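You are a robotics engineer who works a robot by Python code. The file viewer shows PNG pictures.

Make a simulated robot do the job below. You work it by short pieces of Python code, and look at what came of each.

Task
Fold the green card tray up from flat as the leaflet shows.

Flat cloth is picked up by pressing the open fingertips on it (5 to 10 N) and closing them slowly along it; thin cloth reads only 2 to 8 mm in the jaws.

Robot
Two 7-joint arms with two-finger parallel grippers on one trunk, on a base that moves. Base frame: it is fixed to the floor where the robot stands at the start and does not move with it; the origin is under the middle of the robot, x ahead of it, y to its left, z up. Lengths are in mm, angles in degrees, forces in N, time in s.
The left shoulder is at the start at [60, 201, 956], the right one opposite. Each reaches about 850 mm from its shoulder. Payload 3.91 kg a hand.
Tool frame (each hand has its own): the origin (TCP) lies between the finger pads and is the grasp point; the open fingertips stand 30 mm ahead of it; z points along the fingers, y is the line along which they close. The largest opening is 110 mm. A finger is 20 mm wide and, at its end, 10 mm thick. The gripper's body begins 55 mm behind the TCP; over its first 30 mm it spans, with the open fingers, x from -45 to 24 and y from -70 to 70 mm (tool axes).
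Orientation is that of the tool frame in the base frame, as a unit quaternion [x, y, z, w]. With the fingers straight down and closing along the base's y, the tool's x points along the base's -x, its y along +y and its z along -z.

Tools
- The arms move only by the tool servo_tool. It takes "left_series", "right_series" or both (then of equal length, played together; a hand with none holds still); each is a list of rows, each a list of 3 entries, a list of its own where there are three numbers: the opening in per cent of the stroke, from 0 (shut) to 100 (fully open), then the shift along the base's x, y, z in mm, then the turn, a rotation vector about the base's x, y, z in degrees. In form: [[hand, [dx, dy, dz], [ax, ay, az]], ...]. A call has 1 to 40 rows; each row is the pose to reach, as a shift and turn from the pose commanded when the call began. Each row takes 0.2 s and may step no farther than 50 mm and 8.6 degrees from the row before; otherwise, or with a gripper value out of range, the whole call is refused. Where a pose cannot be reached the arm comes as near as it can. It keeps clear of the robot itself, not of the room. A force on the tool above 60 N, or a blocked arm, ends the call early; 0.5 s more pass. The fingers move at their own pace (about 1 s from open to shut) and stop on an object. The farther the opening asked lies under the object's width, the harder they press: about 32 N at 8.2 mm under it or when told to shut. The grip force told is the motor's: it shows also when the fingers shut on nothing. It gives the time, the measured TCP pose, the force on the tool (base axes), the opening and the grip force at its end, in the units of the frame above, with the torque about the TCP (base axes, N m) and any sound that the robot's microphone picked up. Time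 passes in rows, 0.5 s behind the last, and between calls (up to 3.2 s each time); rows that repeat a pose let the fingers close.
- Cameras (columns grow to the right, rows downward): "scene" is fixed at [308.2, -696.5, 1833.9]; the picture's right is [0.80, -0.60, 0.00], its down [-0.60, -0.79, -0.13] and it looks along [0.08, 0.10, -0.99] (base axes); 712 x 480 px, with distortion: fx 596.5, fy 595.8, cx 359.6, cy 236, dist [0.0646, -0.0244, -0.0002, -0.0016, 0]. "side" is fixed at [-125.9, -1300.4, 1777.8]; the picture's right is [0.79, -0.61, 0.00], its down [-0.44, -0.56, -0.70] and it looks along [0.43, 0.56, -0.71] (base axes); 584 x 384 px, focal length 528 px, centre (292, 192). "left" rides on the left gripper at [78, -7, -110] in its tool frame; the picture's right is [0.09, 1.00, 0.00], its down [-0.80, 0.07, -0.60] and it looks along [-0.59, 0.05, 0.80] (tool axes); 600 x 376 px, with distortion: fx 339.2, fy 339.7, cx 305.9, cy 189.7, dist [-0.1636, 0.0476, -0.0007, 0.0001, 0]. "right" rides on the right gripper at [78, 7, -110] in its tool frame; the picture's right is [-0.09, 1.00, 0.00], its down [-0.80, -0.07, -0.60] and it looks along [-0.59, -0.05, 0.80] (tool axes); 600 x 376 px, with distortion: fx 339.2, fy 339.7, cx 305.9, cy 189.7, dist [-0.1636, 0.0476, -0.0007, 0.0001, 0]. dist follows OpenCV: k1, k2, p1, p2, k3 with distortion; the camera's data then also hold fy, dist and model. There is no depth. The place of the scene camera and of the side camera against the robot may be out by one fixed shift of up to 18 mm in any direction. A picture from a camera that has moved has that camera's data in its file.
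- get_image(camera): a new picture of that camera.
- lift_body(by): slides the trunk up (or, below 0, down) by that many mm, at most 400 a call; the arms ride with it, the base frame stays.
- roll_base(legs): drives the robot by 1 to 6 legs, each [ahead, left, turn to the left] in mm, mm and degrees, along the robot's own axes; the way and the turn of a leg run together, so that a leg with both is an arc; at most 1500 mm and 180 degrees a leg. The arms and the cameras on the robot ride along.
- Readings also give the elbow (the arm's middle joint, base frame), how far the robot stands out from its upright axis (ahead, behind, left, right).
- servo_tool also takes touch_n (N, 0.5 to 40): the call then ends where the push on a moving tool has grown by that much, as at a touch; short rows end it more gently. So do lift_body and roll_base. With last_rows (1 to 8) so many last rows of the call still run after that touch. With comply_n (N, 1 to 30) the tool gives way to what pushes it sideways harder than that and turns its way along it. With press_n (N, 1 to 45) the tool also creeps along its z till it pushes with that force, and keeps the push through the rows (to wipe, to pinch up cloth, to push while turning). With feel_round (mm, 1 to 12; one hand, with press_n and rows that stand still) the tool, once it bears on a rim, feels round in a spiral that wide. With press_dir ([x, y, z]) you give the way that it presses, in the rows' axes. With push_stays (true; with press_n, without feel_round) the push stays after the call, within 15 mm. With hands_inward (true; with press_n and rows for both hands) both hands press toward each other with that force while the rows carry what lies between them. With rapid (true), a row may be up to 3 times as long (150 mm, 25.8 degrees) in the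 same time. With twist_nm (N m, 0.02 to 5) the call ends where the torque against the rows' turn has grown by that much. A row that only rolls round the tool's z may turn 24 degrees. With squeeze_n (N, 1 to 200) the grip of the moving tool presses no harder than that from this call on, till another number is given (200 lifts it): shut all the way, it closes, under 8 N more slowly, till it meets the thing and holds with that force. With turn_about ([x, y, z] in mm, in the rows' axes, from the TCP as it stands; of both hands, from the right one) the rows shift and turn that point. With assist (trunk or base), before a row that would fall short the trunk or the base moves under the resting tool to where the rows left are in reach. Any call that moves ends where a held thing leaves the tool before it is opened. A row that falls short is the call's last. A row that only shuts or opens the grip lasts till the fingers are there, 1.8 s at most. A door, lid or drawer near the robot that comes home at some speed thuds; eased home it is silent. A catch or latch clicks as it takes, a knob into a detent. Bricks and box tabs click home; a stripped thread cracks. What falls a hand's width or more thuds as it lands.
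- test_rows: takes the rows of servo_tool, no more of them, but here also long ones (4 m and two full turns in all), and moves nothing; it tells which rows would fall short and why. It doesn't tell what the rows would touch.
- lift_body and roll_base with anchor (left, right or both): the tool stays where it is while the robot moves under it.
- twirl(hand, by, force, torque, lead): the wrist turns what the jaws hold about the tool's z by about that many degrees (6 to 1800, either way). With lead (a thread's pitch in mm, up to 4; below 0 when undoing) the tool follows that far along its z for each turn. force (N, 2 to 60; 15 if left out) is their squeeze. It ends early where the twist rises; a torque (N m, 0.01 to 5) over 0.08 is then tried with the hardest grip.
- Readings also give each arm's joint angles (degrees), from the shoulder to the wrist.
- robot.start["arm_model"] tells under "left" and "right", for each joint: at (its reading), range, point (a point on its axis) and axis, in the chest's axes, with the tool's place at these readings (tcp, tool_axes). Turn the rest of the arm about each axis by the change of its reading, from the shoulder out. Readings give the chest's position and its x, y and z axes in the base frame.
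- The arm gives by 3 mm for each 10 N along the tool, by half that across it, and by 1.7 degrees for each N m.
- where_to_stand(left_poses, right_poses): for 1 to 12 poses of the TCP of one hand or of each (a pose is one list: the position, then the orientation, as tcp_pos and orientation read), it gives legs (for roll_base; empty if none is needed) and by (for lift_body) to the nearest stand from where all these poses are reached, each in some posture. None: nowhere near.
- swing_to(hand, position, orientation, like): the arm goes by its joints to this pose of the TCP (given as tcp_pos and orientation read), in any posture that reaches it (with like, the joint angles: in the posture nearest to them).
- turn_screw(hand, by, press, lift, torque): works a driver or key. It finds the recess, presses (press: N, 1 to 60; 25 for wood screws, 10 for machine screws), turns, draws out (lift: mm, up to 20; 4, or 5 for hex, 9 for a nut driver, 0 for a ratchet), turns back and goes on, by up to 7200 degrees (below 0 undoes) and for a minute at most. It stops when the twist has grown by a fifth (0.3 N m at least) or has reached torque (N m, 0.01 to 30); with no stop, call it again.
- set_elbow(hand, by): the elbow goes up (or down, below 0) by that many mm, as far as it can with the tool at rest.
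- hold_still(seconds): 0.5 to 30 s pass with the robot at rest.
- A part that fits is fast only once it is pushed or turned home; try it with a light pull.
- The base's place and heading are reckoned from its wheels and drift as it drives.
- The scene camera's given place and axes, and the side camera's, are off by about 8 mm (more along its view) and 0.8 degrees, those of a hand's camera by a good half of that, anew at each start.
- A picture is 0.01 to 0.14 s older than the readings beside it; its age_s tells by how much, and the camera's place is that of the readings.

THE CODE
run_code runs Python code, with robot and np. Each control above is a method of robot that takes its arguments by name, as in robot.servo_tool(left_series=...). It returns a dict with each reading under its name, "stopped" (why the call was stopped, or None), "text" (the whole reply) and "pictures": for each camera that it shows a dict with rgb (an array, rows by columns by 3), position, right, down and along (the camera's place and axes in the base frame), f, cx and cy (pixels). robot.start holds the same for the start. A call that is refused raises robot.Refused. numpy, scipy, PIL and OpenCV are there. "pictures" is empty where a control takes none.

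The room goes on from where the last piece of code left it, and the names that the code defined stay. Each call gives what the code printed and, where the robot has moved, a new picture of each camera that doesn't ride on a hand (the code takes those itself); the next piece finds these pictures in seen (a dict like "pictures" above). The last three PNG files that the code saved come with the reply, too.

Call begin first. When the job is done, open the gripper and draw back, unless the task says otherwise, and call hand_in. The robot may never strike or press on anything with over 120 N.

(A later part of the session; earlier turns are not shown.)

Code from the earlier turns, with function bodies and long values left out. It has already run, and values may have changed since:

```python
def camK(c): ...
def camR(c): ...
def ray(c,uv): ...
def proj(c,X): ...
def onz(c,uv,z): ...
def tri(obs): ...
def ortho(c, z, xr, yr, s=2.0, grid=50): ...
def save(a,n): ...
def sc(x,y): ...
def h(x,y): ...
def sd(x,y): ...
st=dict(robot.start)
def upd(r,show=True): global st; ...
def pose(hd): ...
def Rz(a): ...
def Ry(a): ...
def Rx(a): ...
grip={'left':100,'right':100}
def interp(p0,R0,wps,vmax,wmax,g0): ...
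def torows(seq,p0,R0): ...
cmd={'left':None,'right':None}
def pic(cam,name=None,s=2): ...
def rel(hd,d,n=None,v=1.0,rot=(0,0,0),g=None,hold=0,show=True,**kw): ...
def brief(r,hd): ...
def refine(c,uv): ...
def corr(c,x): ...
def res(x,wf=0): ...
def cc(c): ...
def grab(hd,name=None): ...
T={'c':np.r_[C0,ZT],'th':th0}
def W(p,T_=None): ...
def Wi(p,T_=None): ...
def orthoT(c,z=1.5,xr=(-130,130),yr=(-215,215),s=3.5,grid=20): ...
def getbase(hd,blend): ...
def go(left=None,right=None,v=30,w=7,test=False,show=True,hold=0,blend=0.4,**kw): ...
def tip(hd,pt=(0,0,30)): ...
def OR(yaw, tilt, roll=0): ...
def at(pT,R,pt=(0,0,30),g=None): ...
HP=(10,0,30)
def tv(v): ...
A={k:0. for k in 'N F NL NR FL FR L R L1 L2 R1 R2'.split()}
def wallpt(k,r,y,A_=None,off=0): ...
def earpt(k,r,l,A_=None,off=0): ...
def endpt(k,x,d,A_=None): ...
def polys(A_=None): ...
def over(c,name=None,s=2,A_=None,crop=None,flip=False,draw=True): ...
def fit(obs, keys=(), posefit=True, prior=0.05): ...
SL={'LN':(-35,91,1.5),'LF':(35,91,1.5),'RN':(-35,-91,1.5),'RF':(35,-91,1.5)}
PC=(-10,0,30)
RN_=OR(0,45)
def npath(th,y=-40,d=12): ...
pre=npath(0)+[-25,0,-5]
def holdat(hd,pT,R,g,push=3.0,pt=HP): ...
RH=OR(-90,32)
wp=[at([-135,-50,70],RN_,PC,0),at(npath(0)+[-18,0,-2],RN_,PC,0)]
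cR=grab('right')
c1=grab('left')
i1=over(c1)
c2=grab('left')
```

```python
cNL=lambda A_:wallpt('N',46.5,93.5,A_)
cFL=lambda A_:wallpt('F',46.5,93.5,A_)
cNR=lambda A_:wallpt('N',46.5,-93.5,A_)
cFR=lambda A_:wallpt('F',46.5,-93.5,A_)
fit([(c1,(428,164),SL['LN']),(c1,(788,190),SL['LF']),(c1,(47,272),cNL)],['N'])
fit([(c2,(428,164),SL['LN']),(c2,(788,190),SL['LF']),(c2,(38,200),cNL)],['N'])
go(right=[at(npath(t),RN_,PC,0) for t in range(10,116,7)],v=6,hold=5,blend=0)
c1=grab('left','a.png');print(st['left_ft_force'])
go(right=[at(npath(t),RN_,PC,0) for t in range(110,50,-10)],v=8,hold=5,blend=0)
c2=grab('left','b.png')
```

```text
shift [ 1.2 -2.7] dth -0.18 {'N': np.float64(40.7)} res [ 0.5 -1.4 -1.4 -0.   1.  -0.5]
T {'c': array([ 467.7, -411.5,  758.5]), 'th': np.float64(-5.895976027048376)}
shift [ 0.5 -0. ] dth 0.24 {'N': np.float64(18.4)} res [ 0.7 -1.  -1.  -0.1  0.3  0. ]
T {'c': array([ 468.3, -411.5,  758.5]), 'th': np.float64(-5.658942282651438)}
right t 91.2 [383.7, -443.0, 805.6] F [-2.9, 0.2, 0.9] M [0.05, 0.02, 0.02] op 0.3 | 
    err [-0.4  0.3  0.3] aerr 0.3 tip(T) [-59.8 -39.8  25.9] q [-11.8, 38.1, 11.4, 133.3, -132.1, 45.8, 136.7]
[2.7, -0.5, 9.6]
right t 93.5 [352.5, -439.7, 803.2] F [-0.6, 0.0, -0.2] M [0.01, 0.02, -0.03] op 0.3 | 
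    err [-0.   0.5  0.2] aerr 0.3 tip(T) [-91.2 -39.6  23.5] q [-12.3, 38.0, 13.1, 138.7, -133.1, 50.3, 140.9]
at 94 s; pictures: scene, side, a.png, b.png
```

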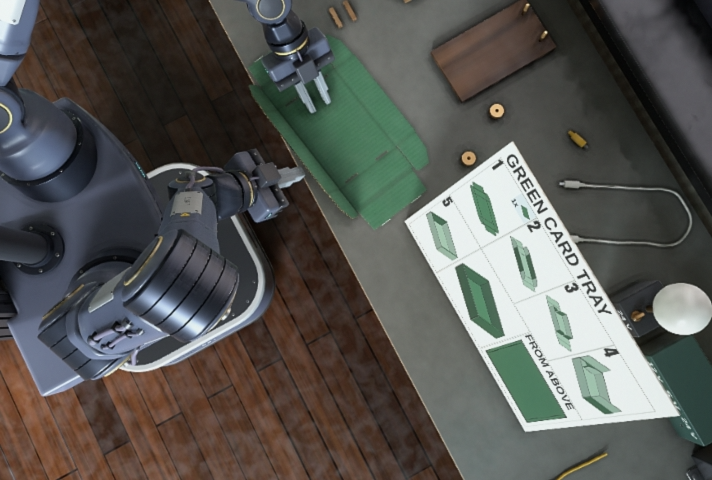

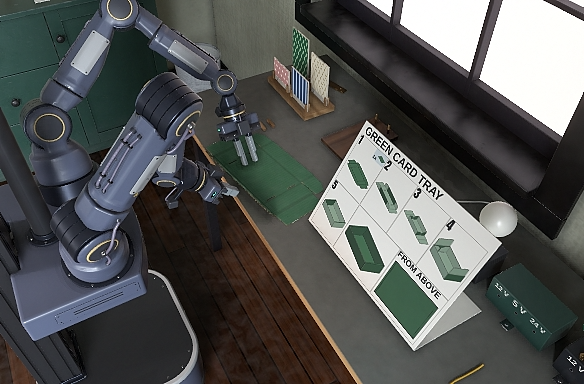

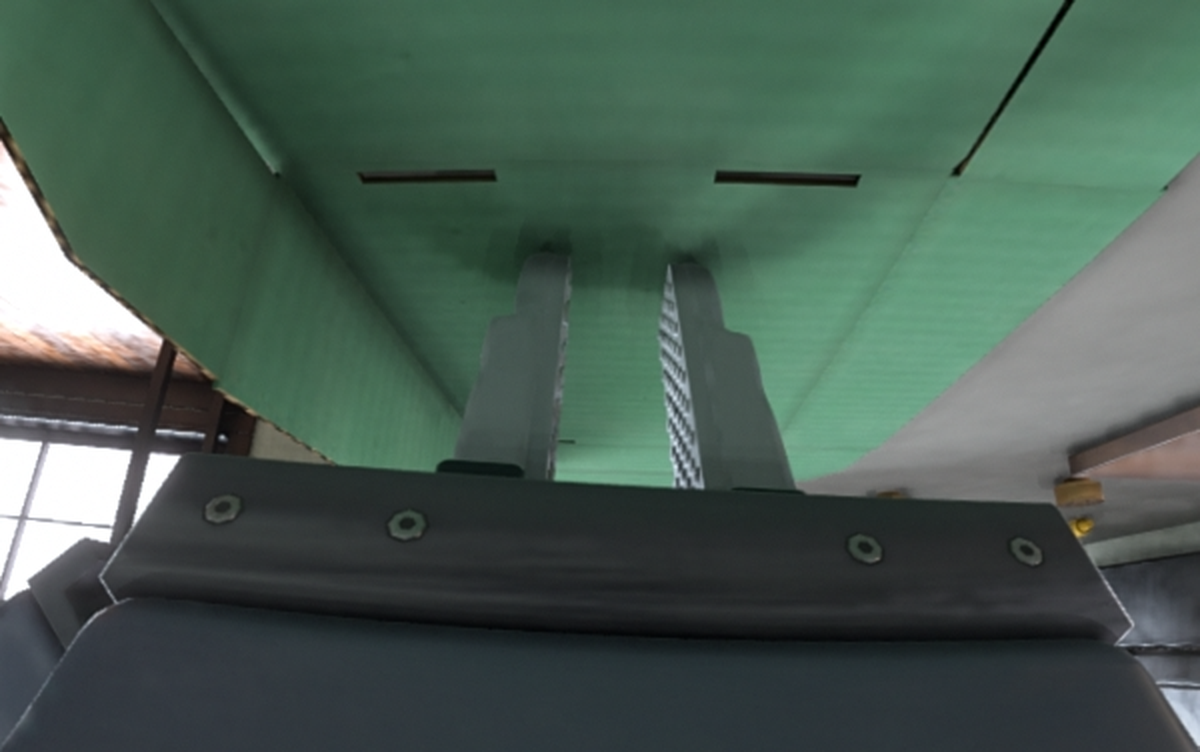

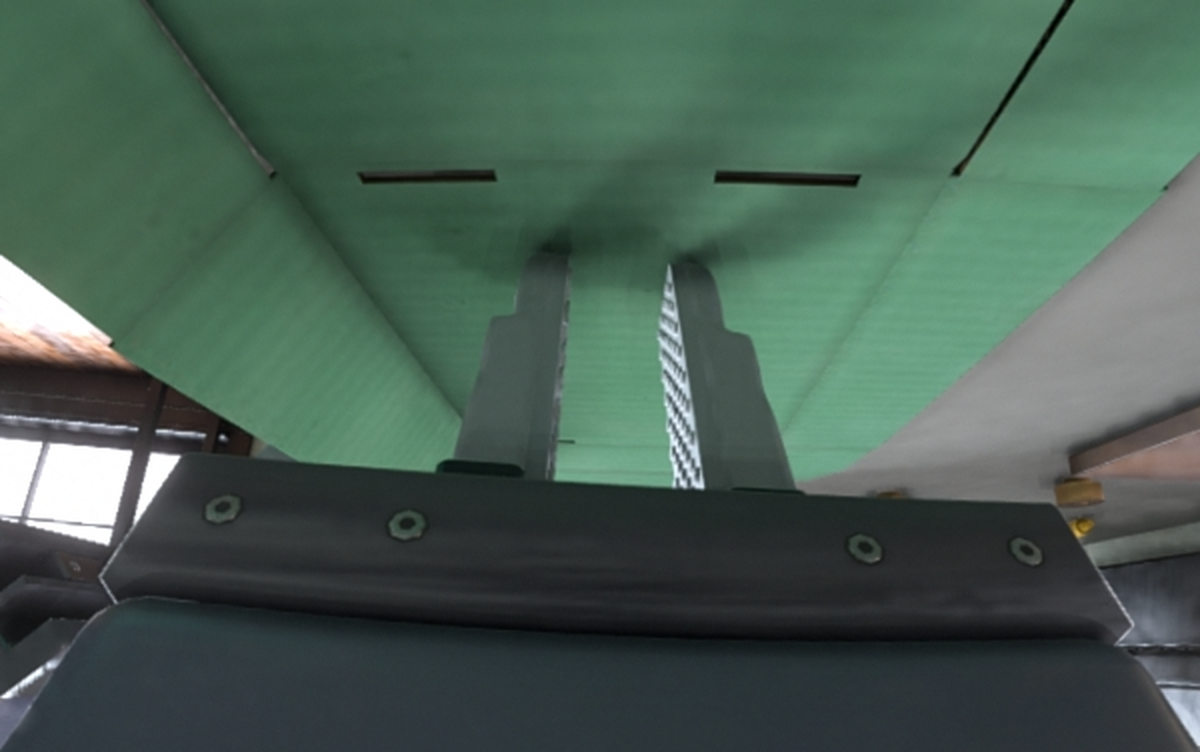

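```python
A['N']=90
fit([(c1,(428,177),SL['LN']),(c1,(787,179),SL['LF']),(c1,(1166,190),cFL),(c1,(575,441),(-21.5,-91,1.5)),(c1,(214,387),cNL)],['N'])
fit([(c2,(428,177),SL['LN']),(c2,(787,179),SL['LF']),(c2,(1166,190),cFL),(c2,(575,441),(-21.5,-91,1.5)),(c2,(109,345),cNL)],['N'])
over(c2,'a.png')
```

```text
shift [10.1  2.2] dth 6.40 {'N': np.float64(88.8)} res [ 0.2 -0.1  0.5 -0.1 -0.8 -0.7 -0.1  0.7  0.  -0. ]
T {'c': array([ 478.5, -410.3,  758.5]), 'th': np.float64(0.7374234797684833)}
shift [-0. -0.] dth -0.01 {'N': np.float64(56.2)} res [ 0.2 -0.2  0.4 -0.2 -0.9 -0.8 -0.1  0.7  0.3 -0.3]
T {'c': array([ 478.5, -410.3,  758.5]), 'th': np.float64(0.7246894574417593)}
at 94 s; pictures: a.png
```

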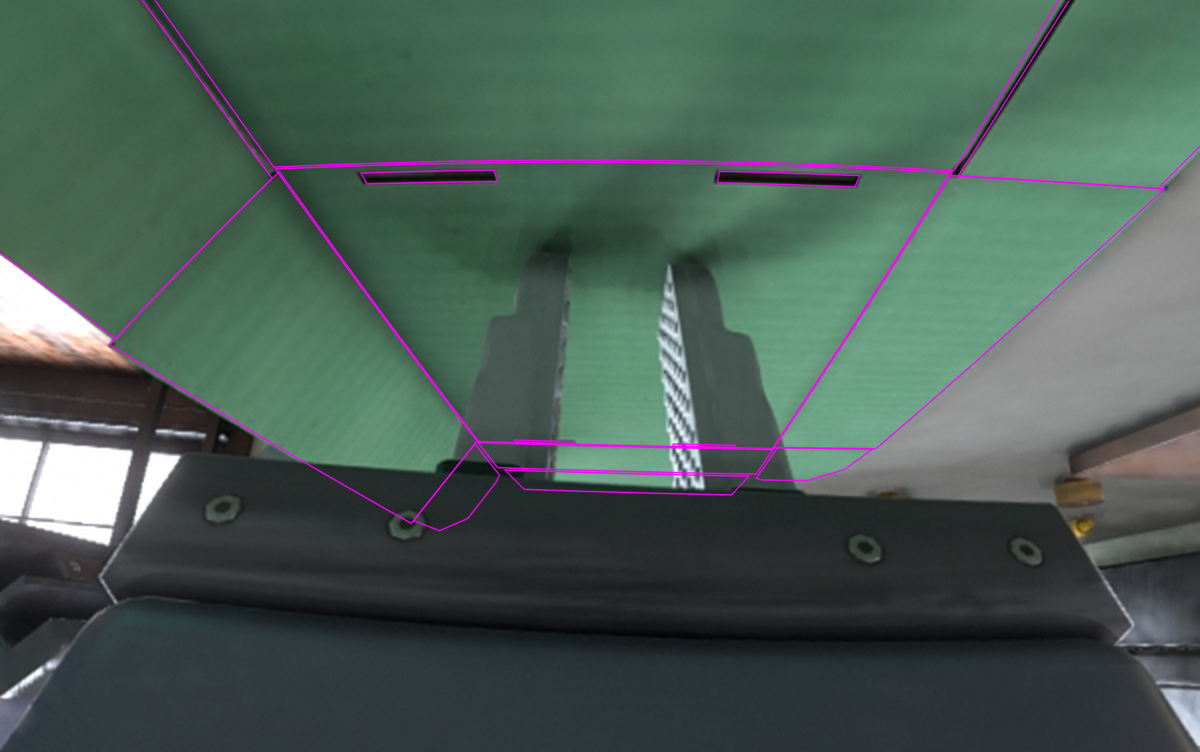

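```python
rel('left',[0,0,14],v=8,show=False)
RH=OR(-90,35)
holdat('left',[17,55],RH,48,push=8)
RN_=OR(0,45)
wp=[at(npath(t,y=-22),RN_,PC,0) for t in range(48,133,6)]
go(right=wp,test=True)
go(right=[at(npath(48,y=-22)+[-6,0,0],RN_,PC,0)],v=10,hold=1)
go(right=wp,v=6,hold=5,blend=0)
c1=grab('left','a.png');print(st['left_ft_force'])
go(right=[at(npath(t,y=-22),RN_,PC,0) for t in range(125,60,-10)],v=8,hold=5,blend=0)
c2=grab('left','b.png')
```

```text
left t 100.1 [494.9, -345.8, 791.8] F [-2.1, 3.1, 17.1] M [-0.08, 0.11, -0.02] op 52.8 | 
   tip [17.2 55.2  3. ]
TEST every row is in reach
right t 100.7 [354.6, -434.4, 798.9] F [0.7, -0.4, 0.1] M [0.01, 0.03, -0.01] op 0.3 | 
    err [-0.1 -0.5  0.3] aerr 0.2 tip(T) [-103.   -22.6   19.2] q [-9.4, 38.1, 13.1, 138.9, -140.8, 47.2, 139.3]
right t 104.8 [405.8, -433.1, 800.5] F [-3.2, 0.6, 2.4] M [0.03, 0.02, -0.01] op 0.3 | 
    err [-1.1  0.2  0.6] aerr 0.2 tip(T) [-51.8 -21.8  20.8] q [-8.6, 39.8, 11.7, 129.1, -137.8, 40.2, 132.5]
[0.1, 1.8, 17.1]
right t 107.3 [368.1, -435.0, 803.5] F [-0.1, 0.2, 0.1] M [-0.01, -0.03, 0.0] op 0.3 | 
    err [-1.  -1.3 -1. ] aerr 0.1 tip(T) [-89.5 -23.3  23.8] q [-9.2, 37.4, 12.8, 136.4, -139.2, 44.5, 136.8]
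at 107 s; pictures: scene, side, a.png, b.png
```

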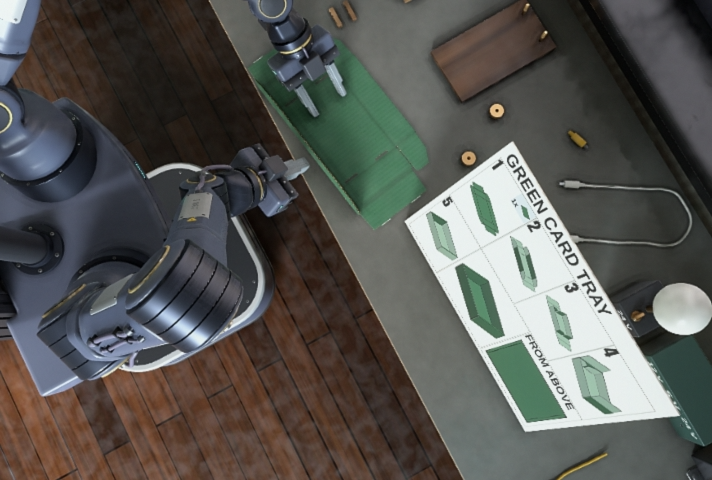

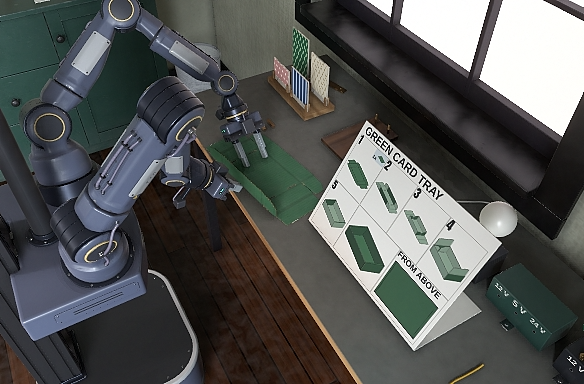

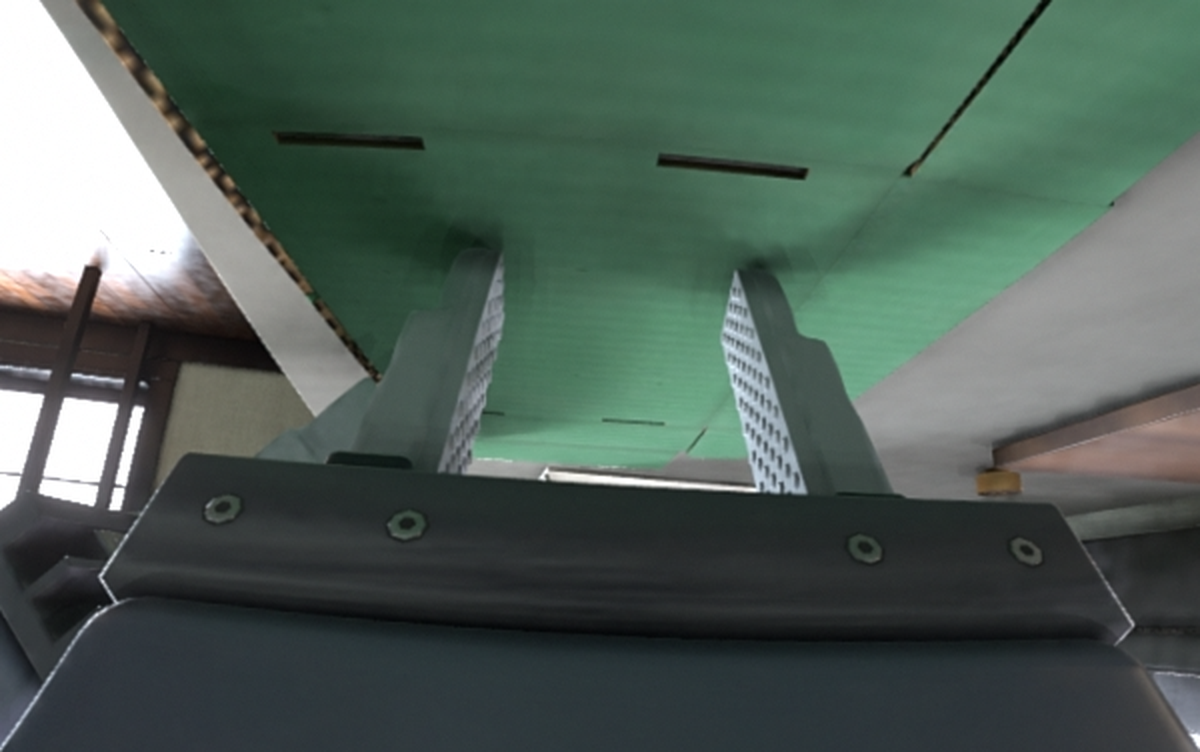

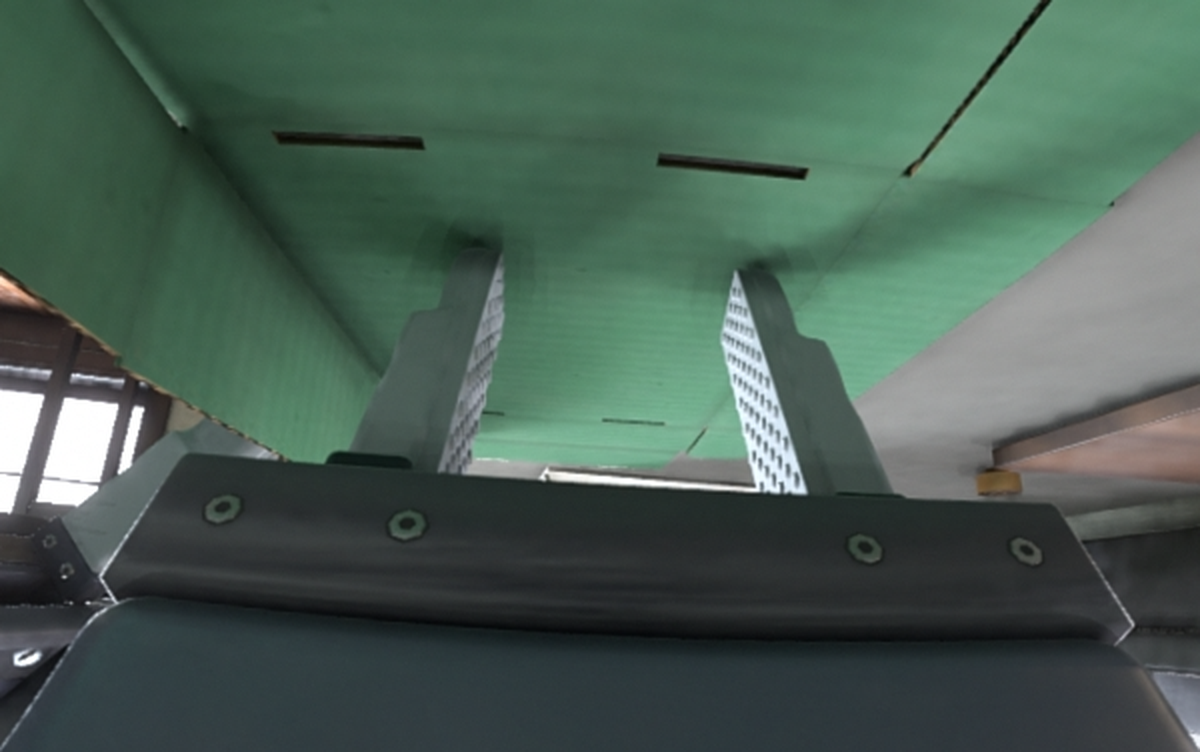

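```python
def base_obs(c,ln,lf,rf=None):
    o=[(c,ln,SL['LN']),(c,lf,SL['LF'])]
    if rf: o.append((c,rf,SL['RF']))
    return o
A['N']=125
fit(base_obs(c1,(350,141),(733,167),(633,422))+[(c1,(1113,206),cFL),(c1,(312,296),cNL)],['N'])
fit(base_obs(c2,(350,141),(733,167),(633,422))+[(c2,(1113,206),cFL),(c2,(117,362),cNL)],['N'])
```

```text
shift [-1.3  0.9] dth -0.26 {'N': np.float64(134.5)} res [-1.3 -0.7  0.8 -0.2 -0.2  0.9 -0.6 -0.7  0.9  1.3]
T {'c': array([ 477.2, -409.5,  758.5]), 'th': np.float64(0.4602183203999716)}
shift [ 0.1 -0. ] dth -0.07 {'N': np.float64(92.6)} res [-0.8 -0.6  1.2  0.  -0.2  1.  -0.5 -0.4 -0.   1.7]
T {'c': array([ 477.4, -409.5,  758.5]), 'th': np.float64(0.38843709645725055)}
at 107 s; pictures: none, as the robot has not moved
```

```python
go(right=[at([-115,-30,70],RN_,PC,0)],show=False)
rel('left',[0,0,14],v=8,show=False)
RH=OR(-90,35)
holdat('left',[-13,58],RH,44,push=10)
RF_=OR(90,0,4)
PF=(0,-35,30)
print(RF_.apply([0,1,0]),RF_.apply([0,0,1]))
wp=[at([-80,-60,130],OR(30,10),(0,0,30),64),at([60,-40,110],RF_,PF,64),at([121,-30,40],RF_,PF,64)]
go(right=wp+[at([121,-30,0],RF_,PF),at([42,-30,25],RF_,PF)],test=True)
```

```text
left t 114.9 [466.1, -341.0, 792.8] F [-1.5, 0.6, 22.5] M [-0.15, 0.12, -0.02] op 48.8 | 
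   tip [-10.7  59.2   4.1]
[-1.  -0.   0.1] [-0.1 -0.  -1. ]
TEST every row is in reach
at 115 s; pictures: scene, side
```

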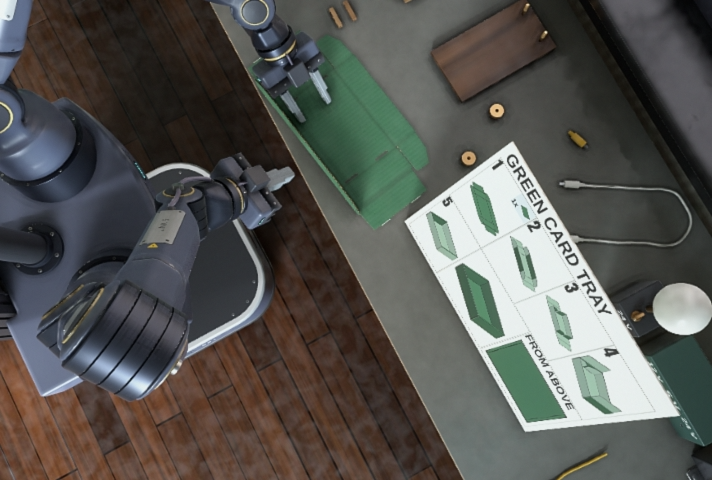

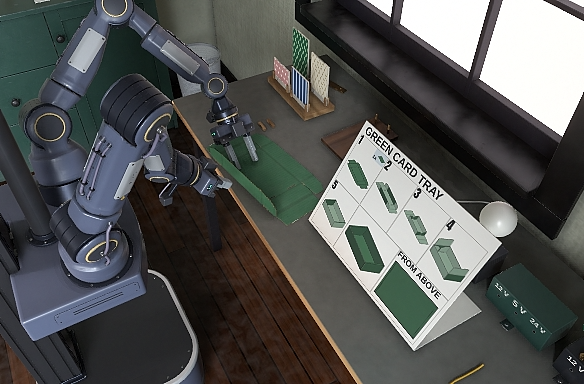

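```python
go(right=wp,hold=2)
go(right=[at([121,-30,9],RF_,PF)],v=15,hold=2)
rel('right',[0,0,-14],touch_n=4)
rel('right',[0,0,-0.5],hold=4); print(Wi(tip('right',PF)))
c=grab('right');over(c,'a.png')
c=grab('left');over(c,'b.png')
```

```text
right t 119.5 [565.8, -439.1, 828.7] F [0.9, 0.4, -0.5] M [0.0, -0.03, -0.03] op 70.1 | 
    err [ 0.  -0.2 -2.2] aerr 0.1 tip(T) [ 86.1 -30.1  40.3] q [-5.6, 68.0, 27.4, 45.8, -43.4, 84.0, -68.2]
right t 120.6 [567.1, -439.3, 799.1] F [-0.1, -1.1, 0.6] M [0.01, -0.02, -0.01] op 70.1 | 
    err [ 1.3 -0.4 -0.8] aerr 0.3 tip(T) [ 87.5 -30.3  10.7] q [-4.6, 69.8, 26.6, 47.1, -43.9, 80.7, -67.9]
right t 123.4 [565.2, -438.4, 792.4] F [-0.8, 1.3, 1.5] M [0.05, -0.02, 0.05] op 69.7 | stopped in row 11 (right hand): the force on the tool changed by as much as was asked; the commanded pose now lies on the row's line, as far along as the tool got
right t 124.5 [566.2, -438.7, 792.2] F [-0.1, 0.6, 1.4] M [0.03, -0.07, 0.07] op 69.7 | 
[121.6 -29.6   1.4]
at 125 s; pictures: scene, side, a.png, b.png
```

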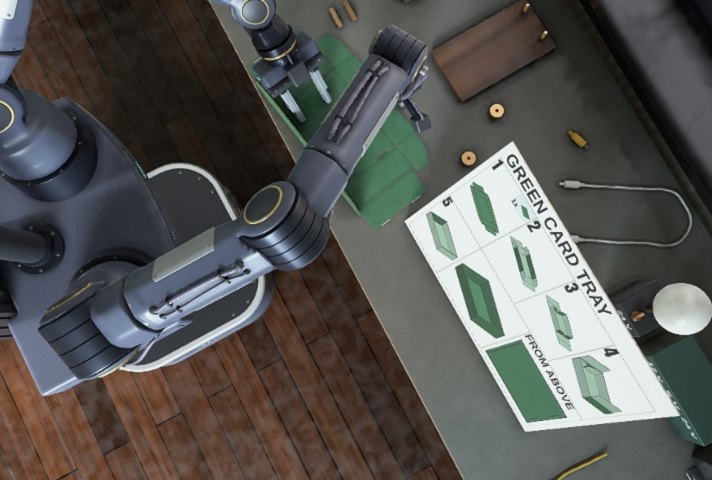

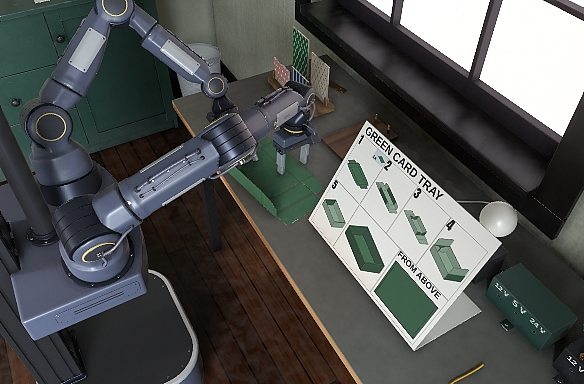

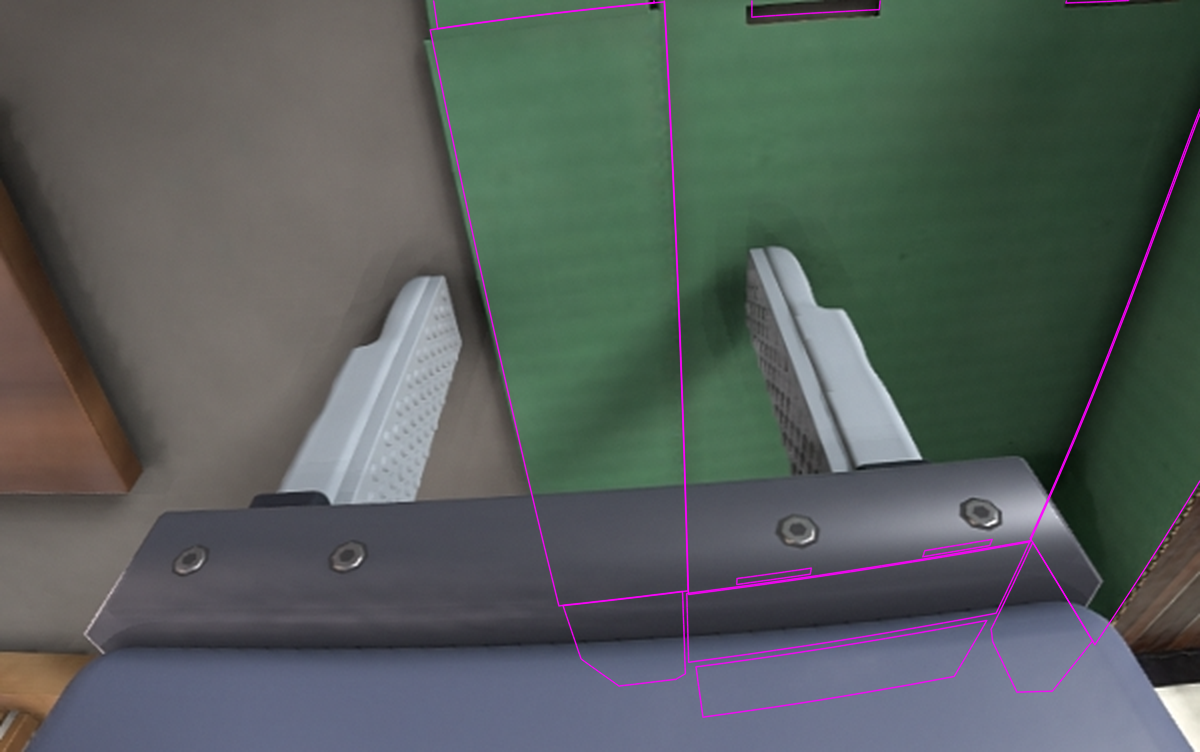

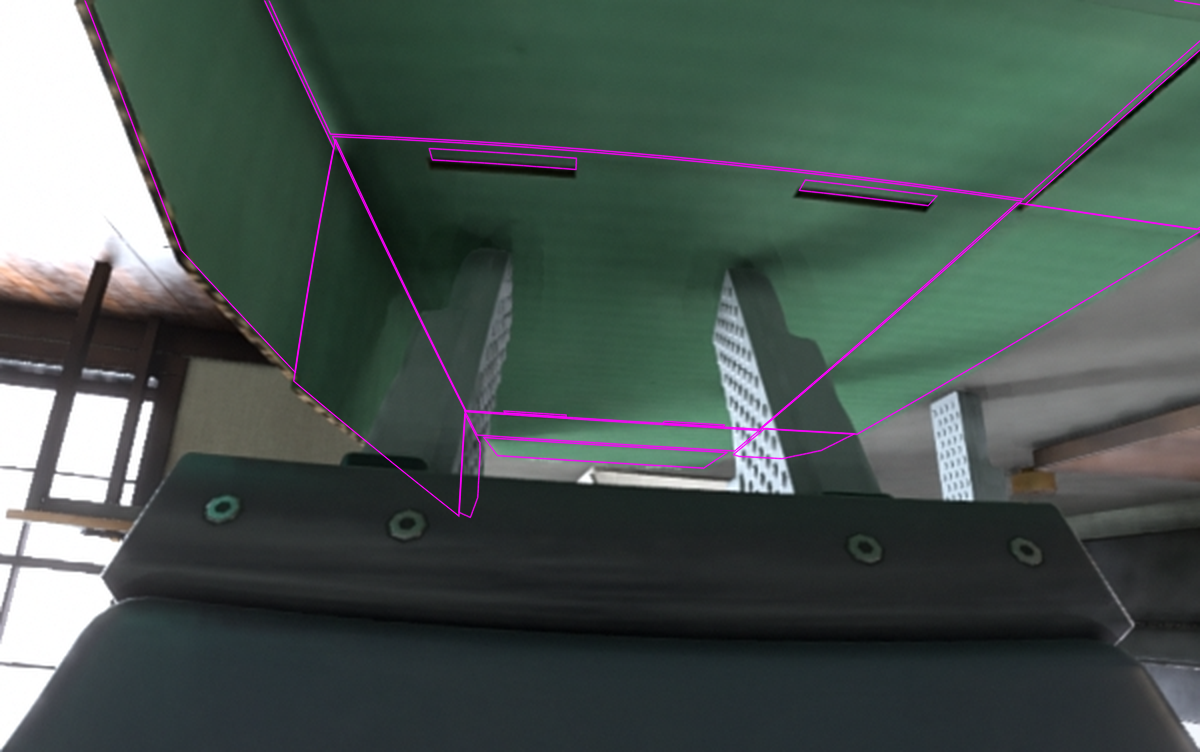

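```python
def Ft(hd): return Rz(-T['th']).apply(st[hd+'_ft_force'])
rel('right',tv([-5,0,-0.7]),v=1.5,hold=4,show=False); print(Wi(tip('right',PF)),Ft('right'),Ft('left'))
for i in range(9):
    rel('right',tv([-1,0,0]),hold=4,show=False); print(Wi(tip('right',PF)),Ft('right'),Ft('left'))
    if Ft('left')[0]<-6.5 or Ft('right')[0]>8: break
c=grab('right','a.png')
```

```text
[118.6 -30.9   2.7] [ 3.7 -0.5  3.8] [-0.2 -0.2  2.9]
[118.  -32.2   3.1] [2.7 0.5 2.8] [-0.3 -0.1  1.9]
[116.5 -32.2   2. ] [3.7 0.4 3.5] [-0.2  1.1  1.8]
[115.  -30.3   1.6] [ 3.7 -0.3  3.5] [-0.2  0.6  3.3]
[114.8 -30.9   1.5] [ 4.5 -0.5  4.3] [ 0.9 -0.1  0.7]
[114.3 -31.    2.2] [ 2.8 -0.2  2.4] [0.5 0.3 2.4]
[111.3 -30.8   2.7] [ 3.8 -1.7  2.6] [-1.   0.2  1.9]
[110.6 -30.1   1.5] [ 4.2 -0.4  3.4] [-0.1  0.2  2.7]
[109.7 -31.    2. ] [4.5 0.1 2.8] [-1.8  0.4  2. ]
[109.2 -31.1   2. ] [4.4 0.4 3.4] [-1.1 -0.3  2.9]
at 136 s; pictures: scene, side, a.png
```

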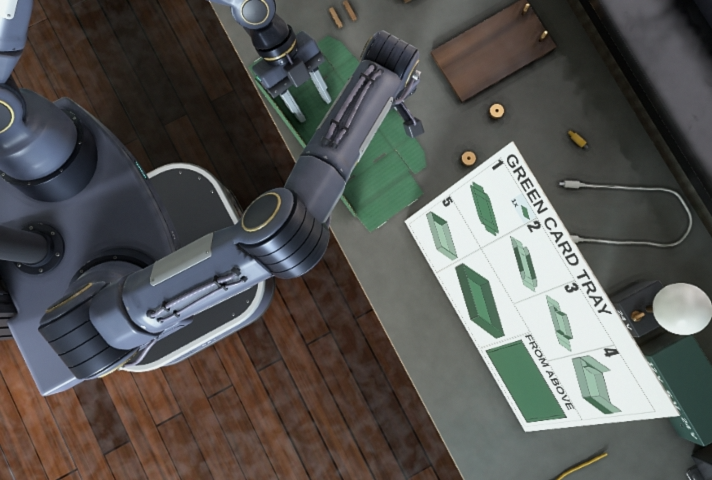

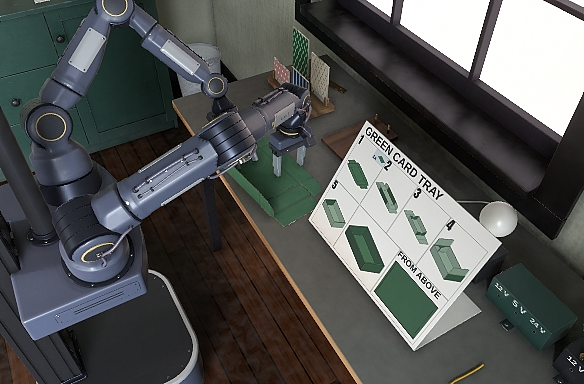

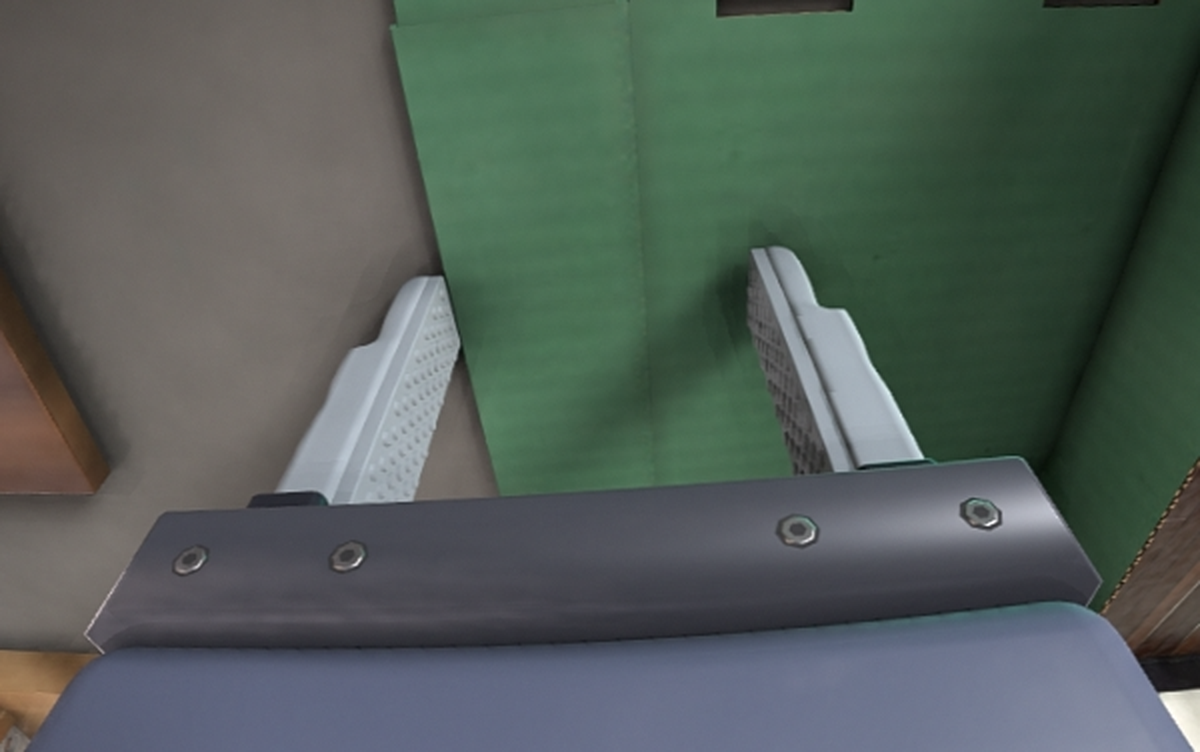

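```python
def press(hd,n,rows=6):
    r=upd(robot.servo_tool(**{hd+'_series':[[float(grip[hd]),[0,0,0],[0,0,0]]]*rows},press_n=n,press_dir=[0,0,-1],push_stays=True),False); cmd[hd]=None; brief(r,hd); return r
press('left',28,10)
for i in range(6):
    rel('right',tv([-1,0,0]),hold=4,show=False); print(Wi(tip('right',PF)),Ft('right'),Ft('left'),st['right_opening'])
    if Ft('left')[0]<-6 or Ft('right')[0]>9: break
c=grab('right','a.png')
```

```text
left t 138.3 [466.3, -340.7, 792.8] F [-5.2, 5.0, 29.0] M [-0.15, 0.21, -0.05] op 48.7 | 
[109.1 -31.1   3.2] [6.6 1.3 2.6] [-4.8  3.9 27.2] 70.9
[107.9 -31.    1.8] [9.5 0.  1.3] [-6.4  3.7 28.1] 71.4
at 141 s; pictures: scene, side, a.png
```

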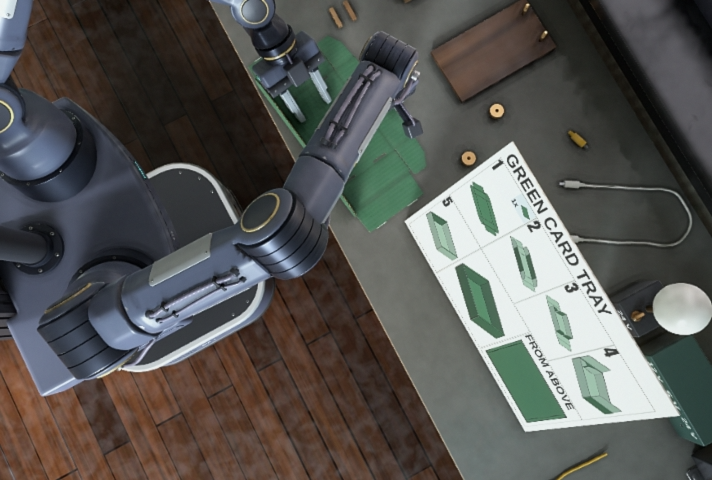

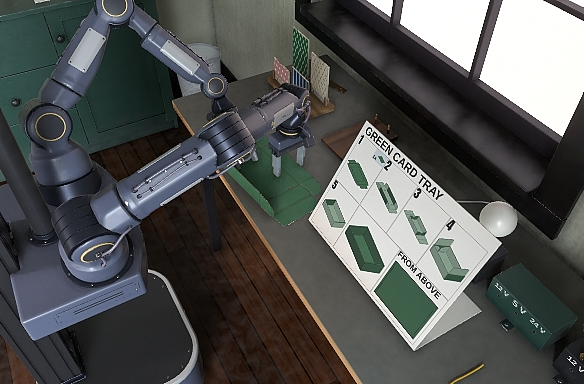

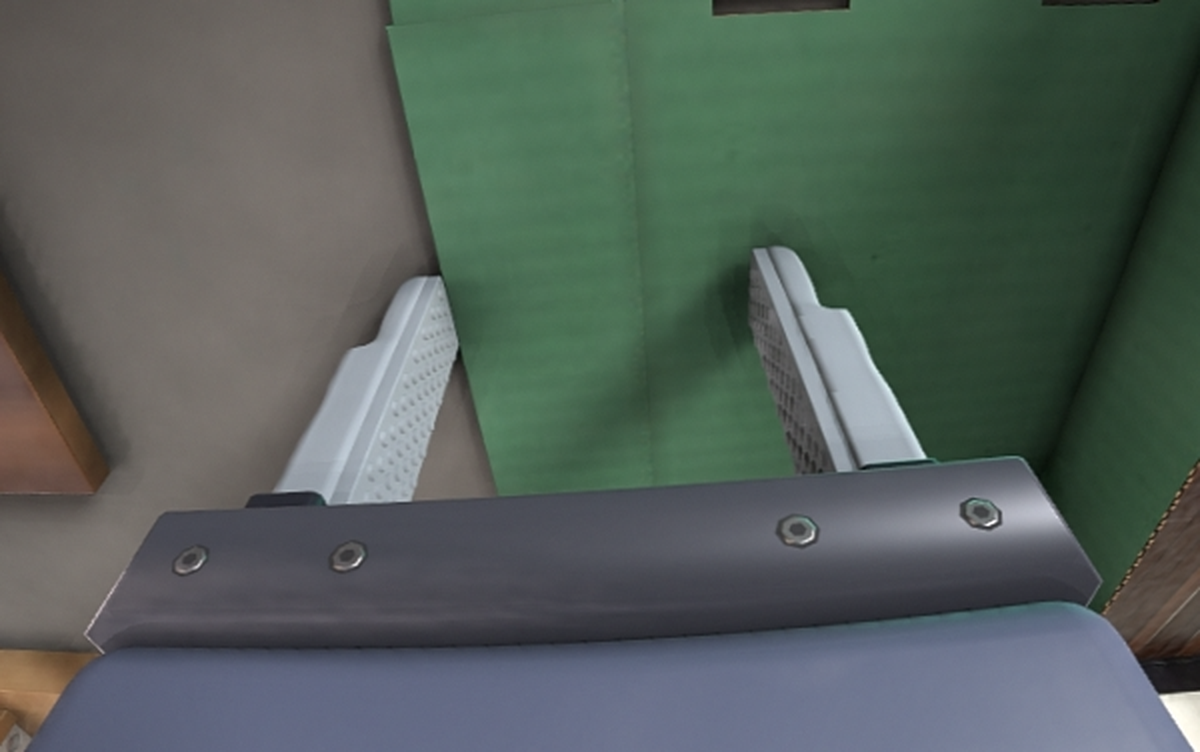

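```python
def rows_rel(hd,ds,hold=3,**kw):
    rows=[[float(grip[hd]),list(map(float,tv(d))),[0,0,0]] for d in ds]; rows+=[rows[-1]]*hold
    r=upd(robot.servo_tool(**{hd+'_series':rows},**kw),False)
    if cmd[hd] is not None and not r['stopped']: cmd[hd]=(cmd[hd][0]+tv(ds[-1]),cmd[hd][1])
    else: cmd[hd]=None
    brief(r,hd); return r
arc=lambda t,r=46.5:np.array([r*np.cos(np.radians(t)),0,r*np.sin(np.radians(t))])
rows_rel('right',[arc(t)-arc(0)+[-0.3,0,0] for t in np.arange(2.5,25.1,2.5)])
print(Wi(tip('right',PF)),Ft('right'),Ft('left'))
c=grab('right','a.png');c2=grab('left','b.png')
```

```text
right t 143.9 [545.9, -440.7, 810.1] F [0.4, 0.2, -0.1] M [0.03, 0.02, 0.01] op 69.9 | 
[101.2 -31.5  19.2] [ 0.4  0.2 -0.1] [-5.3  3.9 26.6]
at 144 s; pictures: scene, side, a.png, b.png
```

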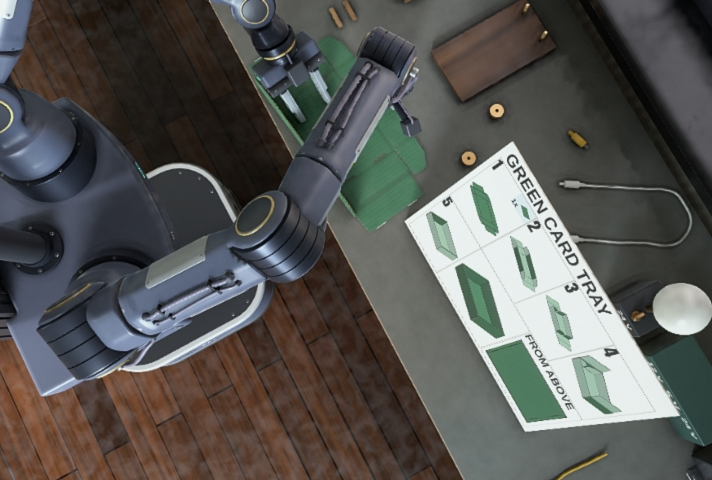

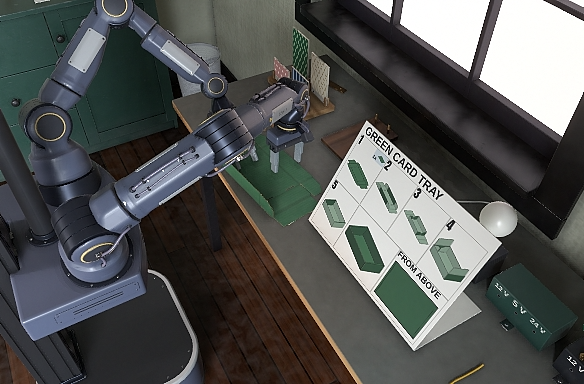

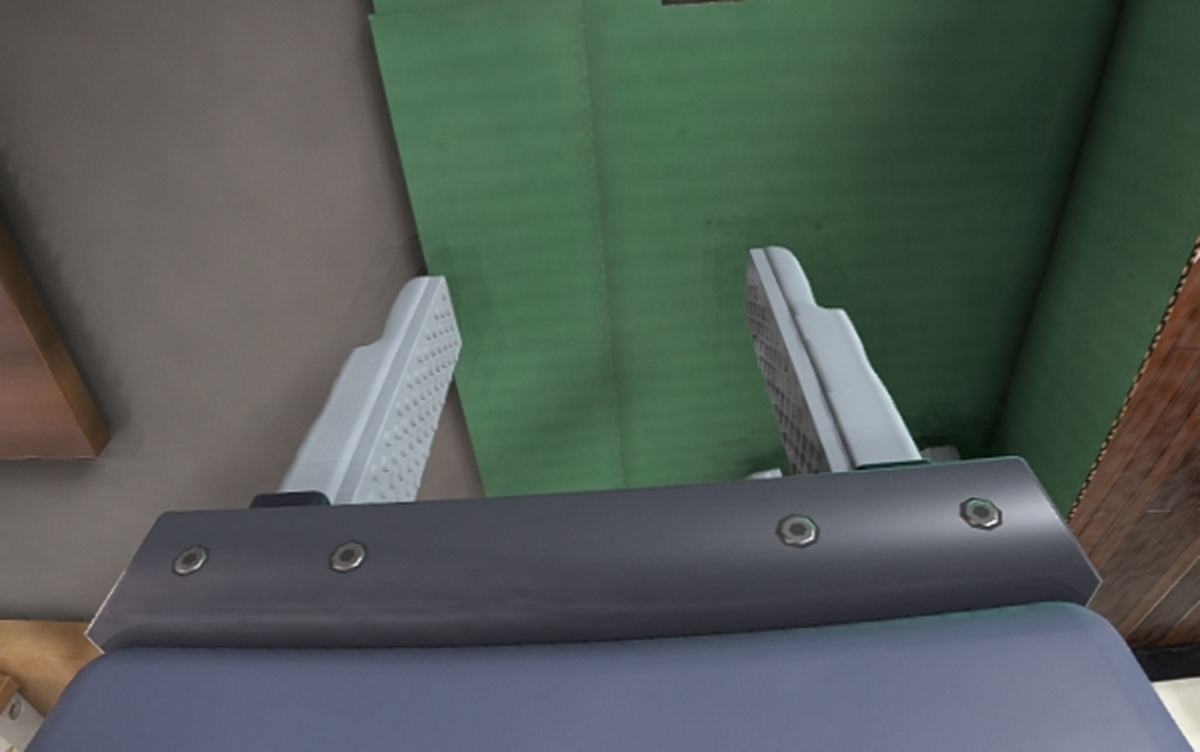

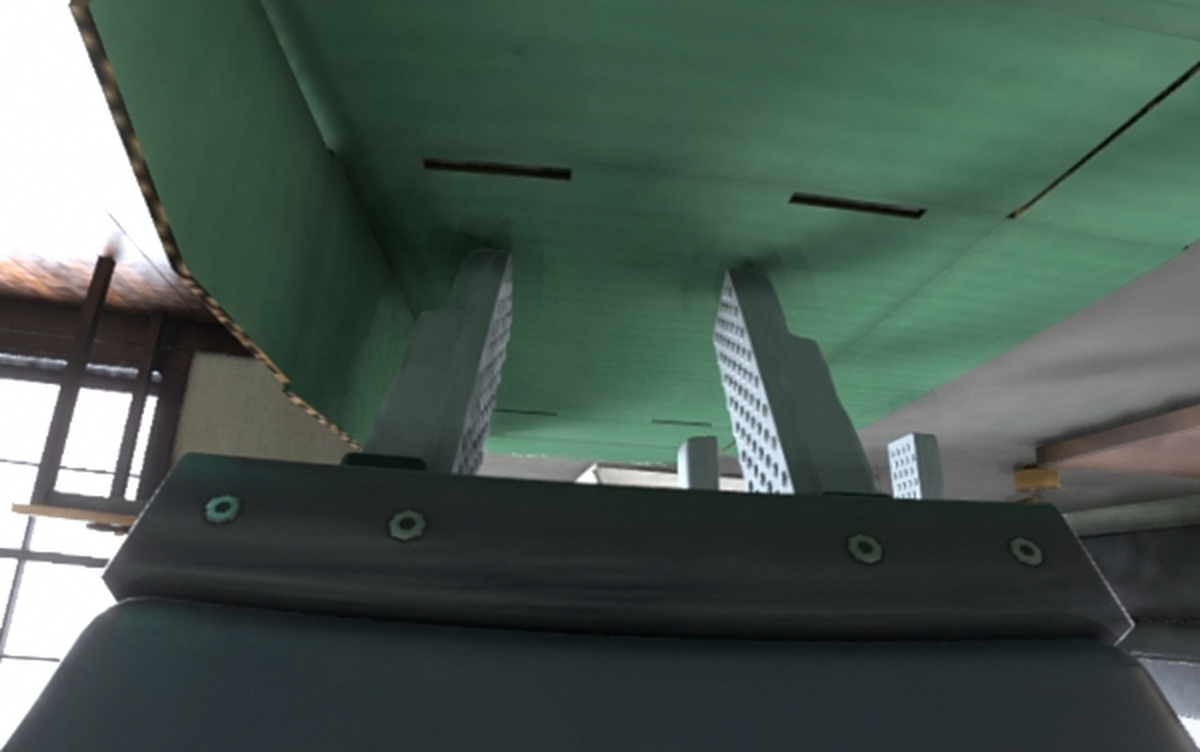

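```python
fit(base_obs(c2,(497,169),(857,206),(681,423))+[(c2,(1186,248),cFL),(c2,(286,388),cNL)],['N','F'])
RF_=OR(90,0,4)
go(right=[at([120,-22,15],RF_,PF),at([118,-22,6],RF_,PF)],v=10,hold=2)
rel('right',[0,0,-7],v=1.5,hold=4)
print(Wi(tip('right',PF)),Ft('right'),Ft('left'))
for i in range(10):
    rel('right',tv([-1.5,0,0]),hold=3,show=False); print(Wi(tip('right',PF)),Ft('right'),Ft('left'),st['right_opening'])
    if Ft('right')[0]-Ft('right')[2]>7: break
ims=[]
for i in range(6):
    ims.append(over(grab('left'),s=5,crop=(400,160,520,240),draw=False))
    rel('right',tv([-0.15,0,1.5]),n=1,hold=2,show=False); print('up',Wi(tip('right',PF)),Ft('right'),Ft('left'),st['right_opening'])
save(np.vstack([np.hstack(ims[0:2]),np.hstack(ims[2:4]),np.hstack(ims[4:6])]),'a.png')
```

```text
shift [-1.3 -2.6] dth -0.98 {'N': np.float64(90.9), 'F': np.float64(2.5)} res [ 0.9 -0.5 -0.5 -1.4  1.8 -0.4 -1.5  0.3  0.1 -0.9]
T {'c': array([ 476.1, -412.1,  758.5]), 'th': np.float64(-0.5900874818481148)}
right t 144.9 [559.4, -434.3, 797.9] F [0.1, -1.0, -0.5] M [0.0, 0.01, -0.07] op 69.9 | 
    err [-1.6  0.7  1. ] aerr 0.4 tip(T) [ 81.5 -21.5   9.5] q [-5.0, 69.0, 25.5, 49.5, -43.5, 79.3, -65.8]
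right t 146.8 [560.2, -434.8, 792.5] F [-3.9, 0.5, 4.9] M [0.02, -0.14, 0.0] op 69.3 | 
[117.5 -22.    1.9] [-3.9  0.5  4.9] [-5.   3.8 27.4]
[117.2 -22.    1.9] [ 0.3 -0.4  2.7] [-5.2  3.1 26.8] 69.7
[116.  -20.3   2.3] [ 3.1 -1.3  3.9] [-3.7  3.  27.6] 70.4
[116.  -20.3   2.3] [ 3.8 -1.2  3.9] [-3.5  3.5 28.1] 70.5
[113.2 -20.7   2.7] [3.4 0.2 4.5] [-4.1  2.4 27.9] 70.5
[112.5 -19.7   2.1] [ 3.7 -2.1  3.8] [-3.7  3.9 27.7] 70.5
[111.  -20.2   2.2] [ 4.6 -0.8  3.9] [-4.   3.1 26.4] 70.5
[110.5 -19.6   2.2] [6.5 0.7 1.1] [-4.2  3.7 27.3] 70.9
[110.1 -20.2   1.7] [9.3 2.2 1.1] [-4.4  1.8 26.7] 71.4
up [109.8 -20.5   1.9] [8.7 1.1 0.2] [-4.5  0.9 27.1] 71.5
up [108.6 -20.3   3.2] [ 9.3  1.1 -0.9] [-4.9  0.7 27.2] 71.4
up [108.8 -21.3   4.1] [ 8.2  1.5 -1.1] [-4.9  1.6 27.7] 71.5
up [109.6 -20.9   6.2] [ 8.9 -1.  -1.2] [-4.9  1.7 27.4] 71.5
up [107.9 -21.3   6.8] [ 9.   0.7 -1.2] [-3.9  0.9 26.8] 71.4
up [108.5 -20.4   9.4] [ 8.8 -0.1 -0.7] [-4.2  1.1 28.1] 71.2
at 160 s; pictures: scene, side, a.png
```

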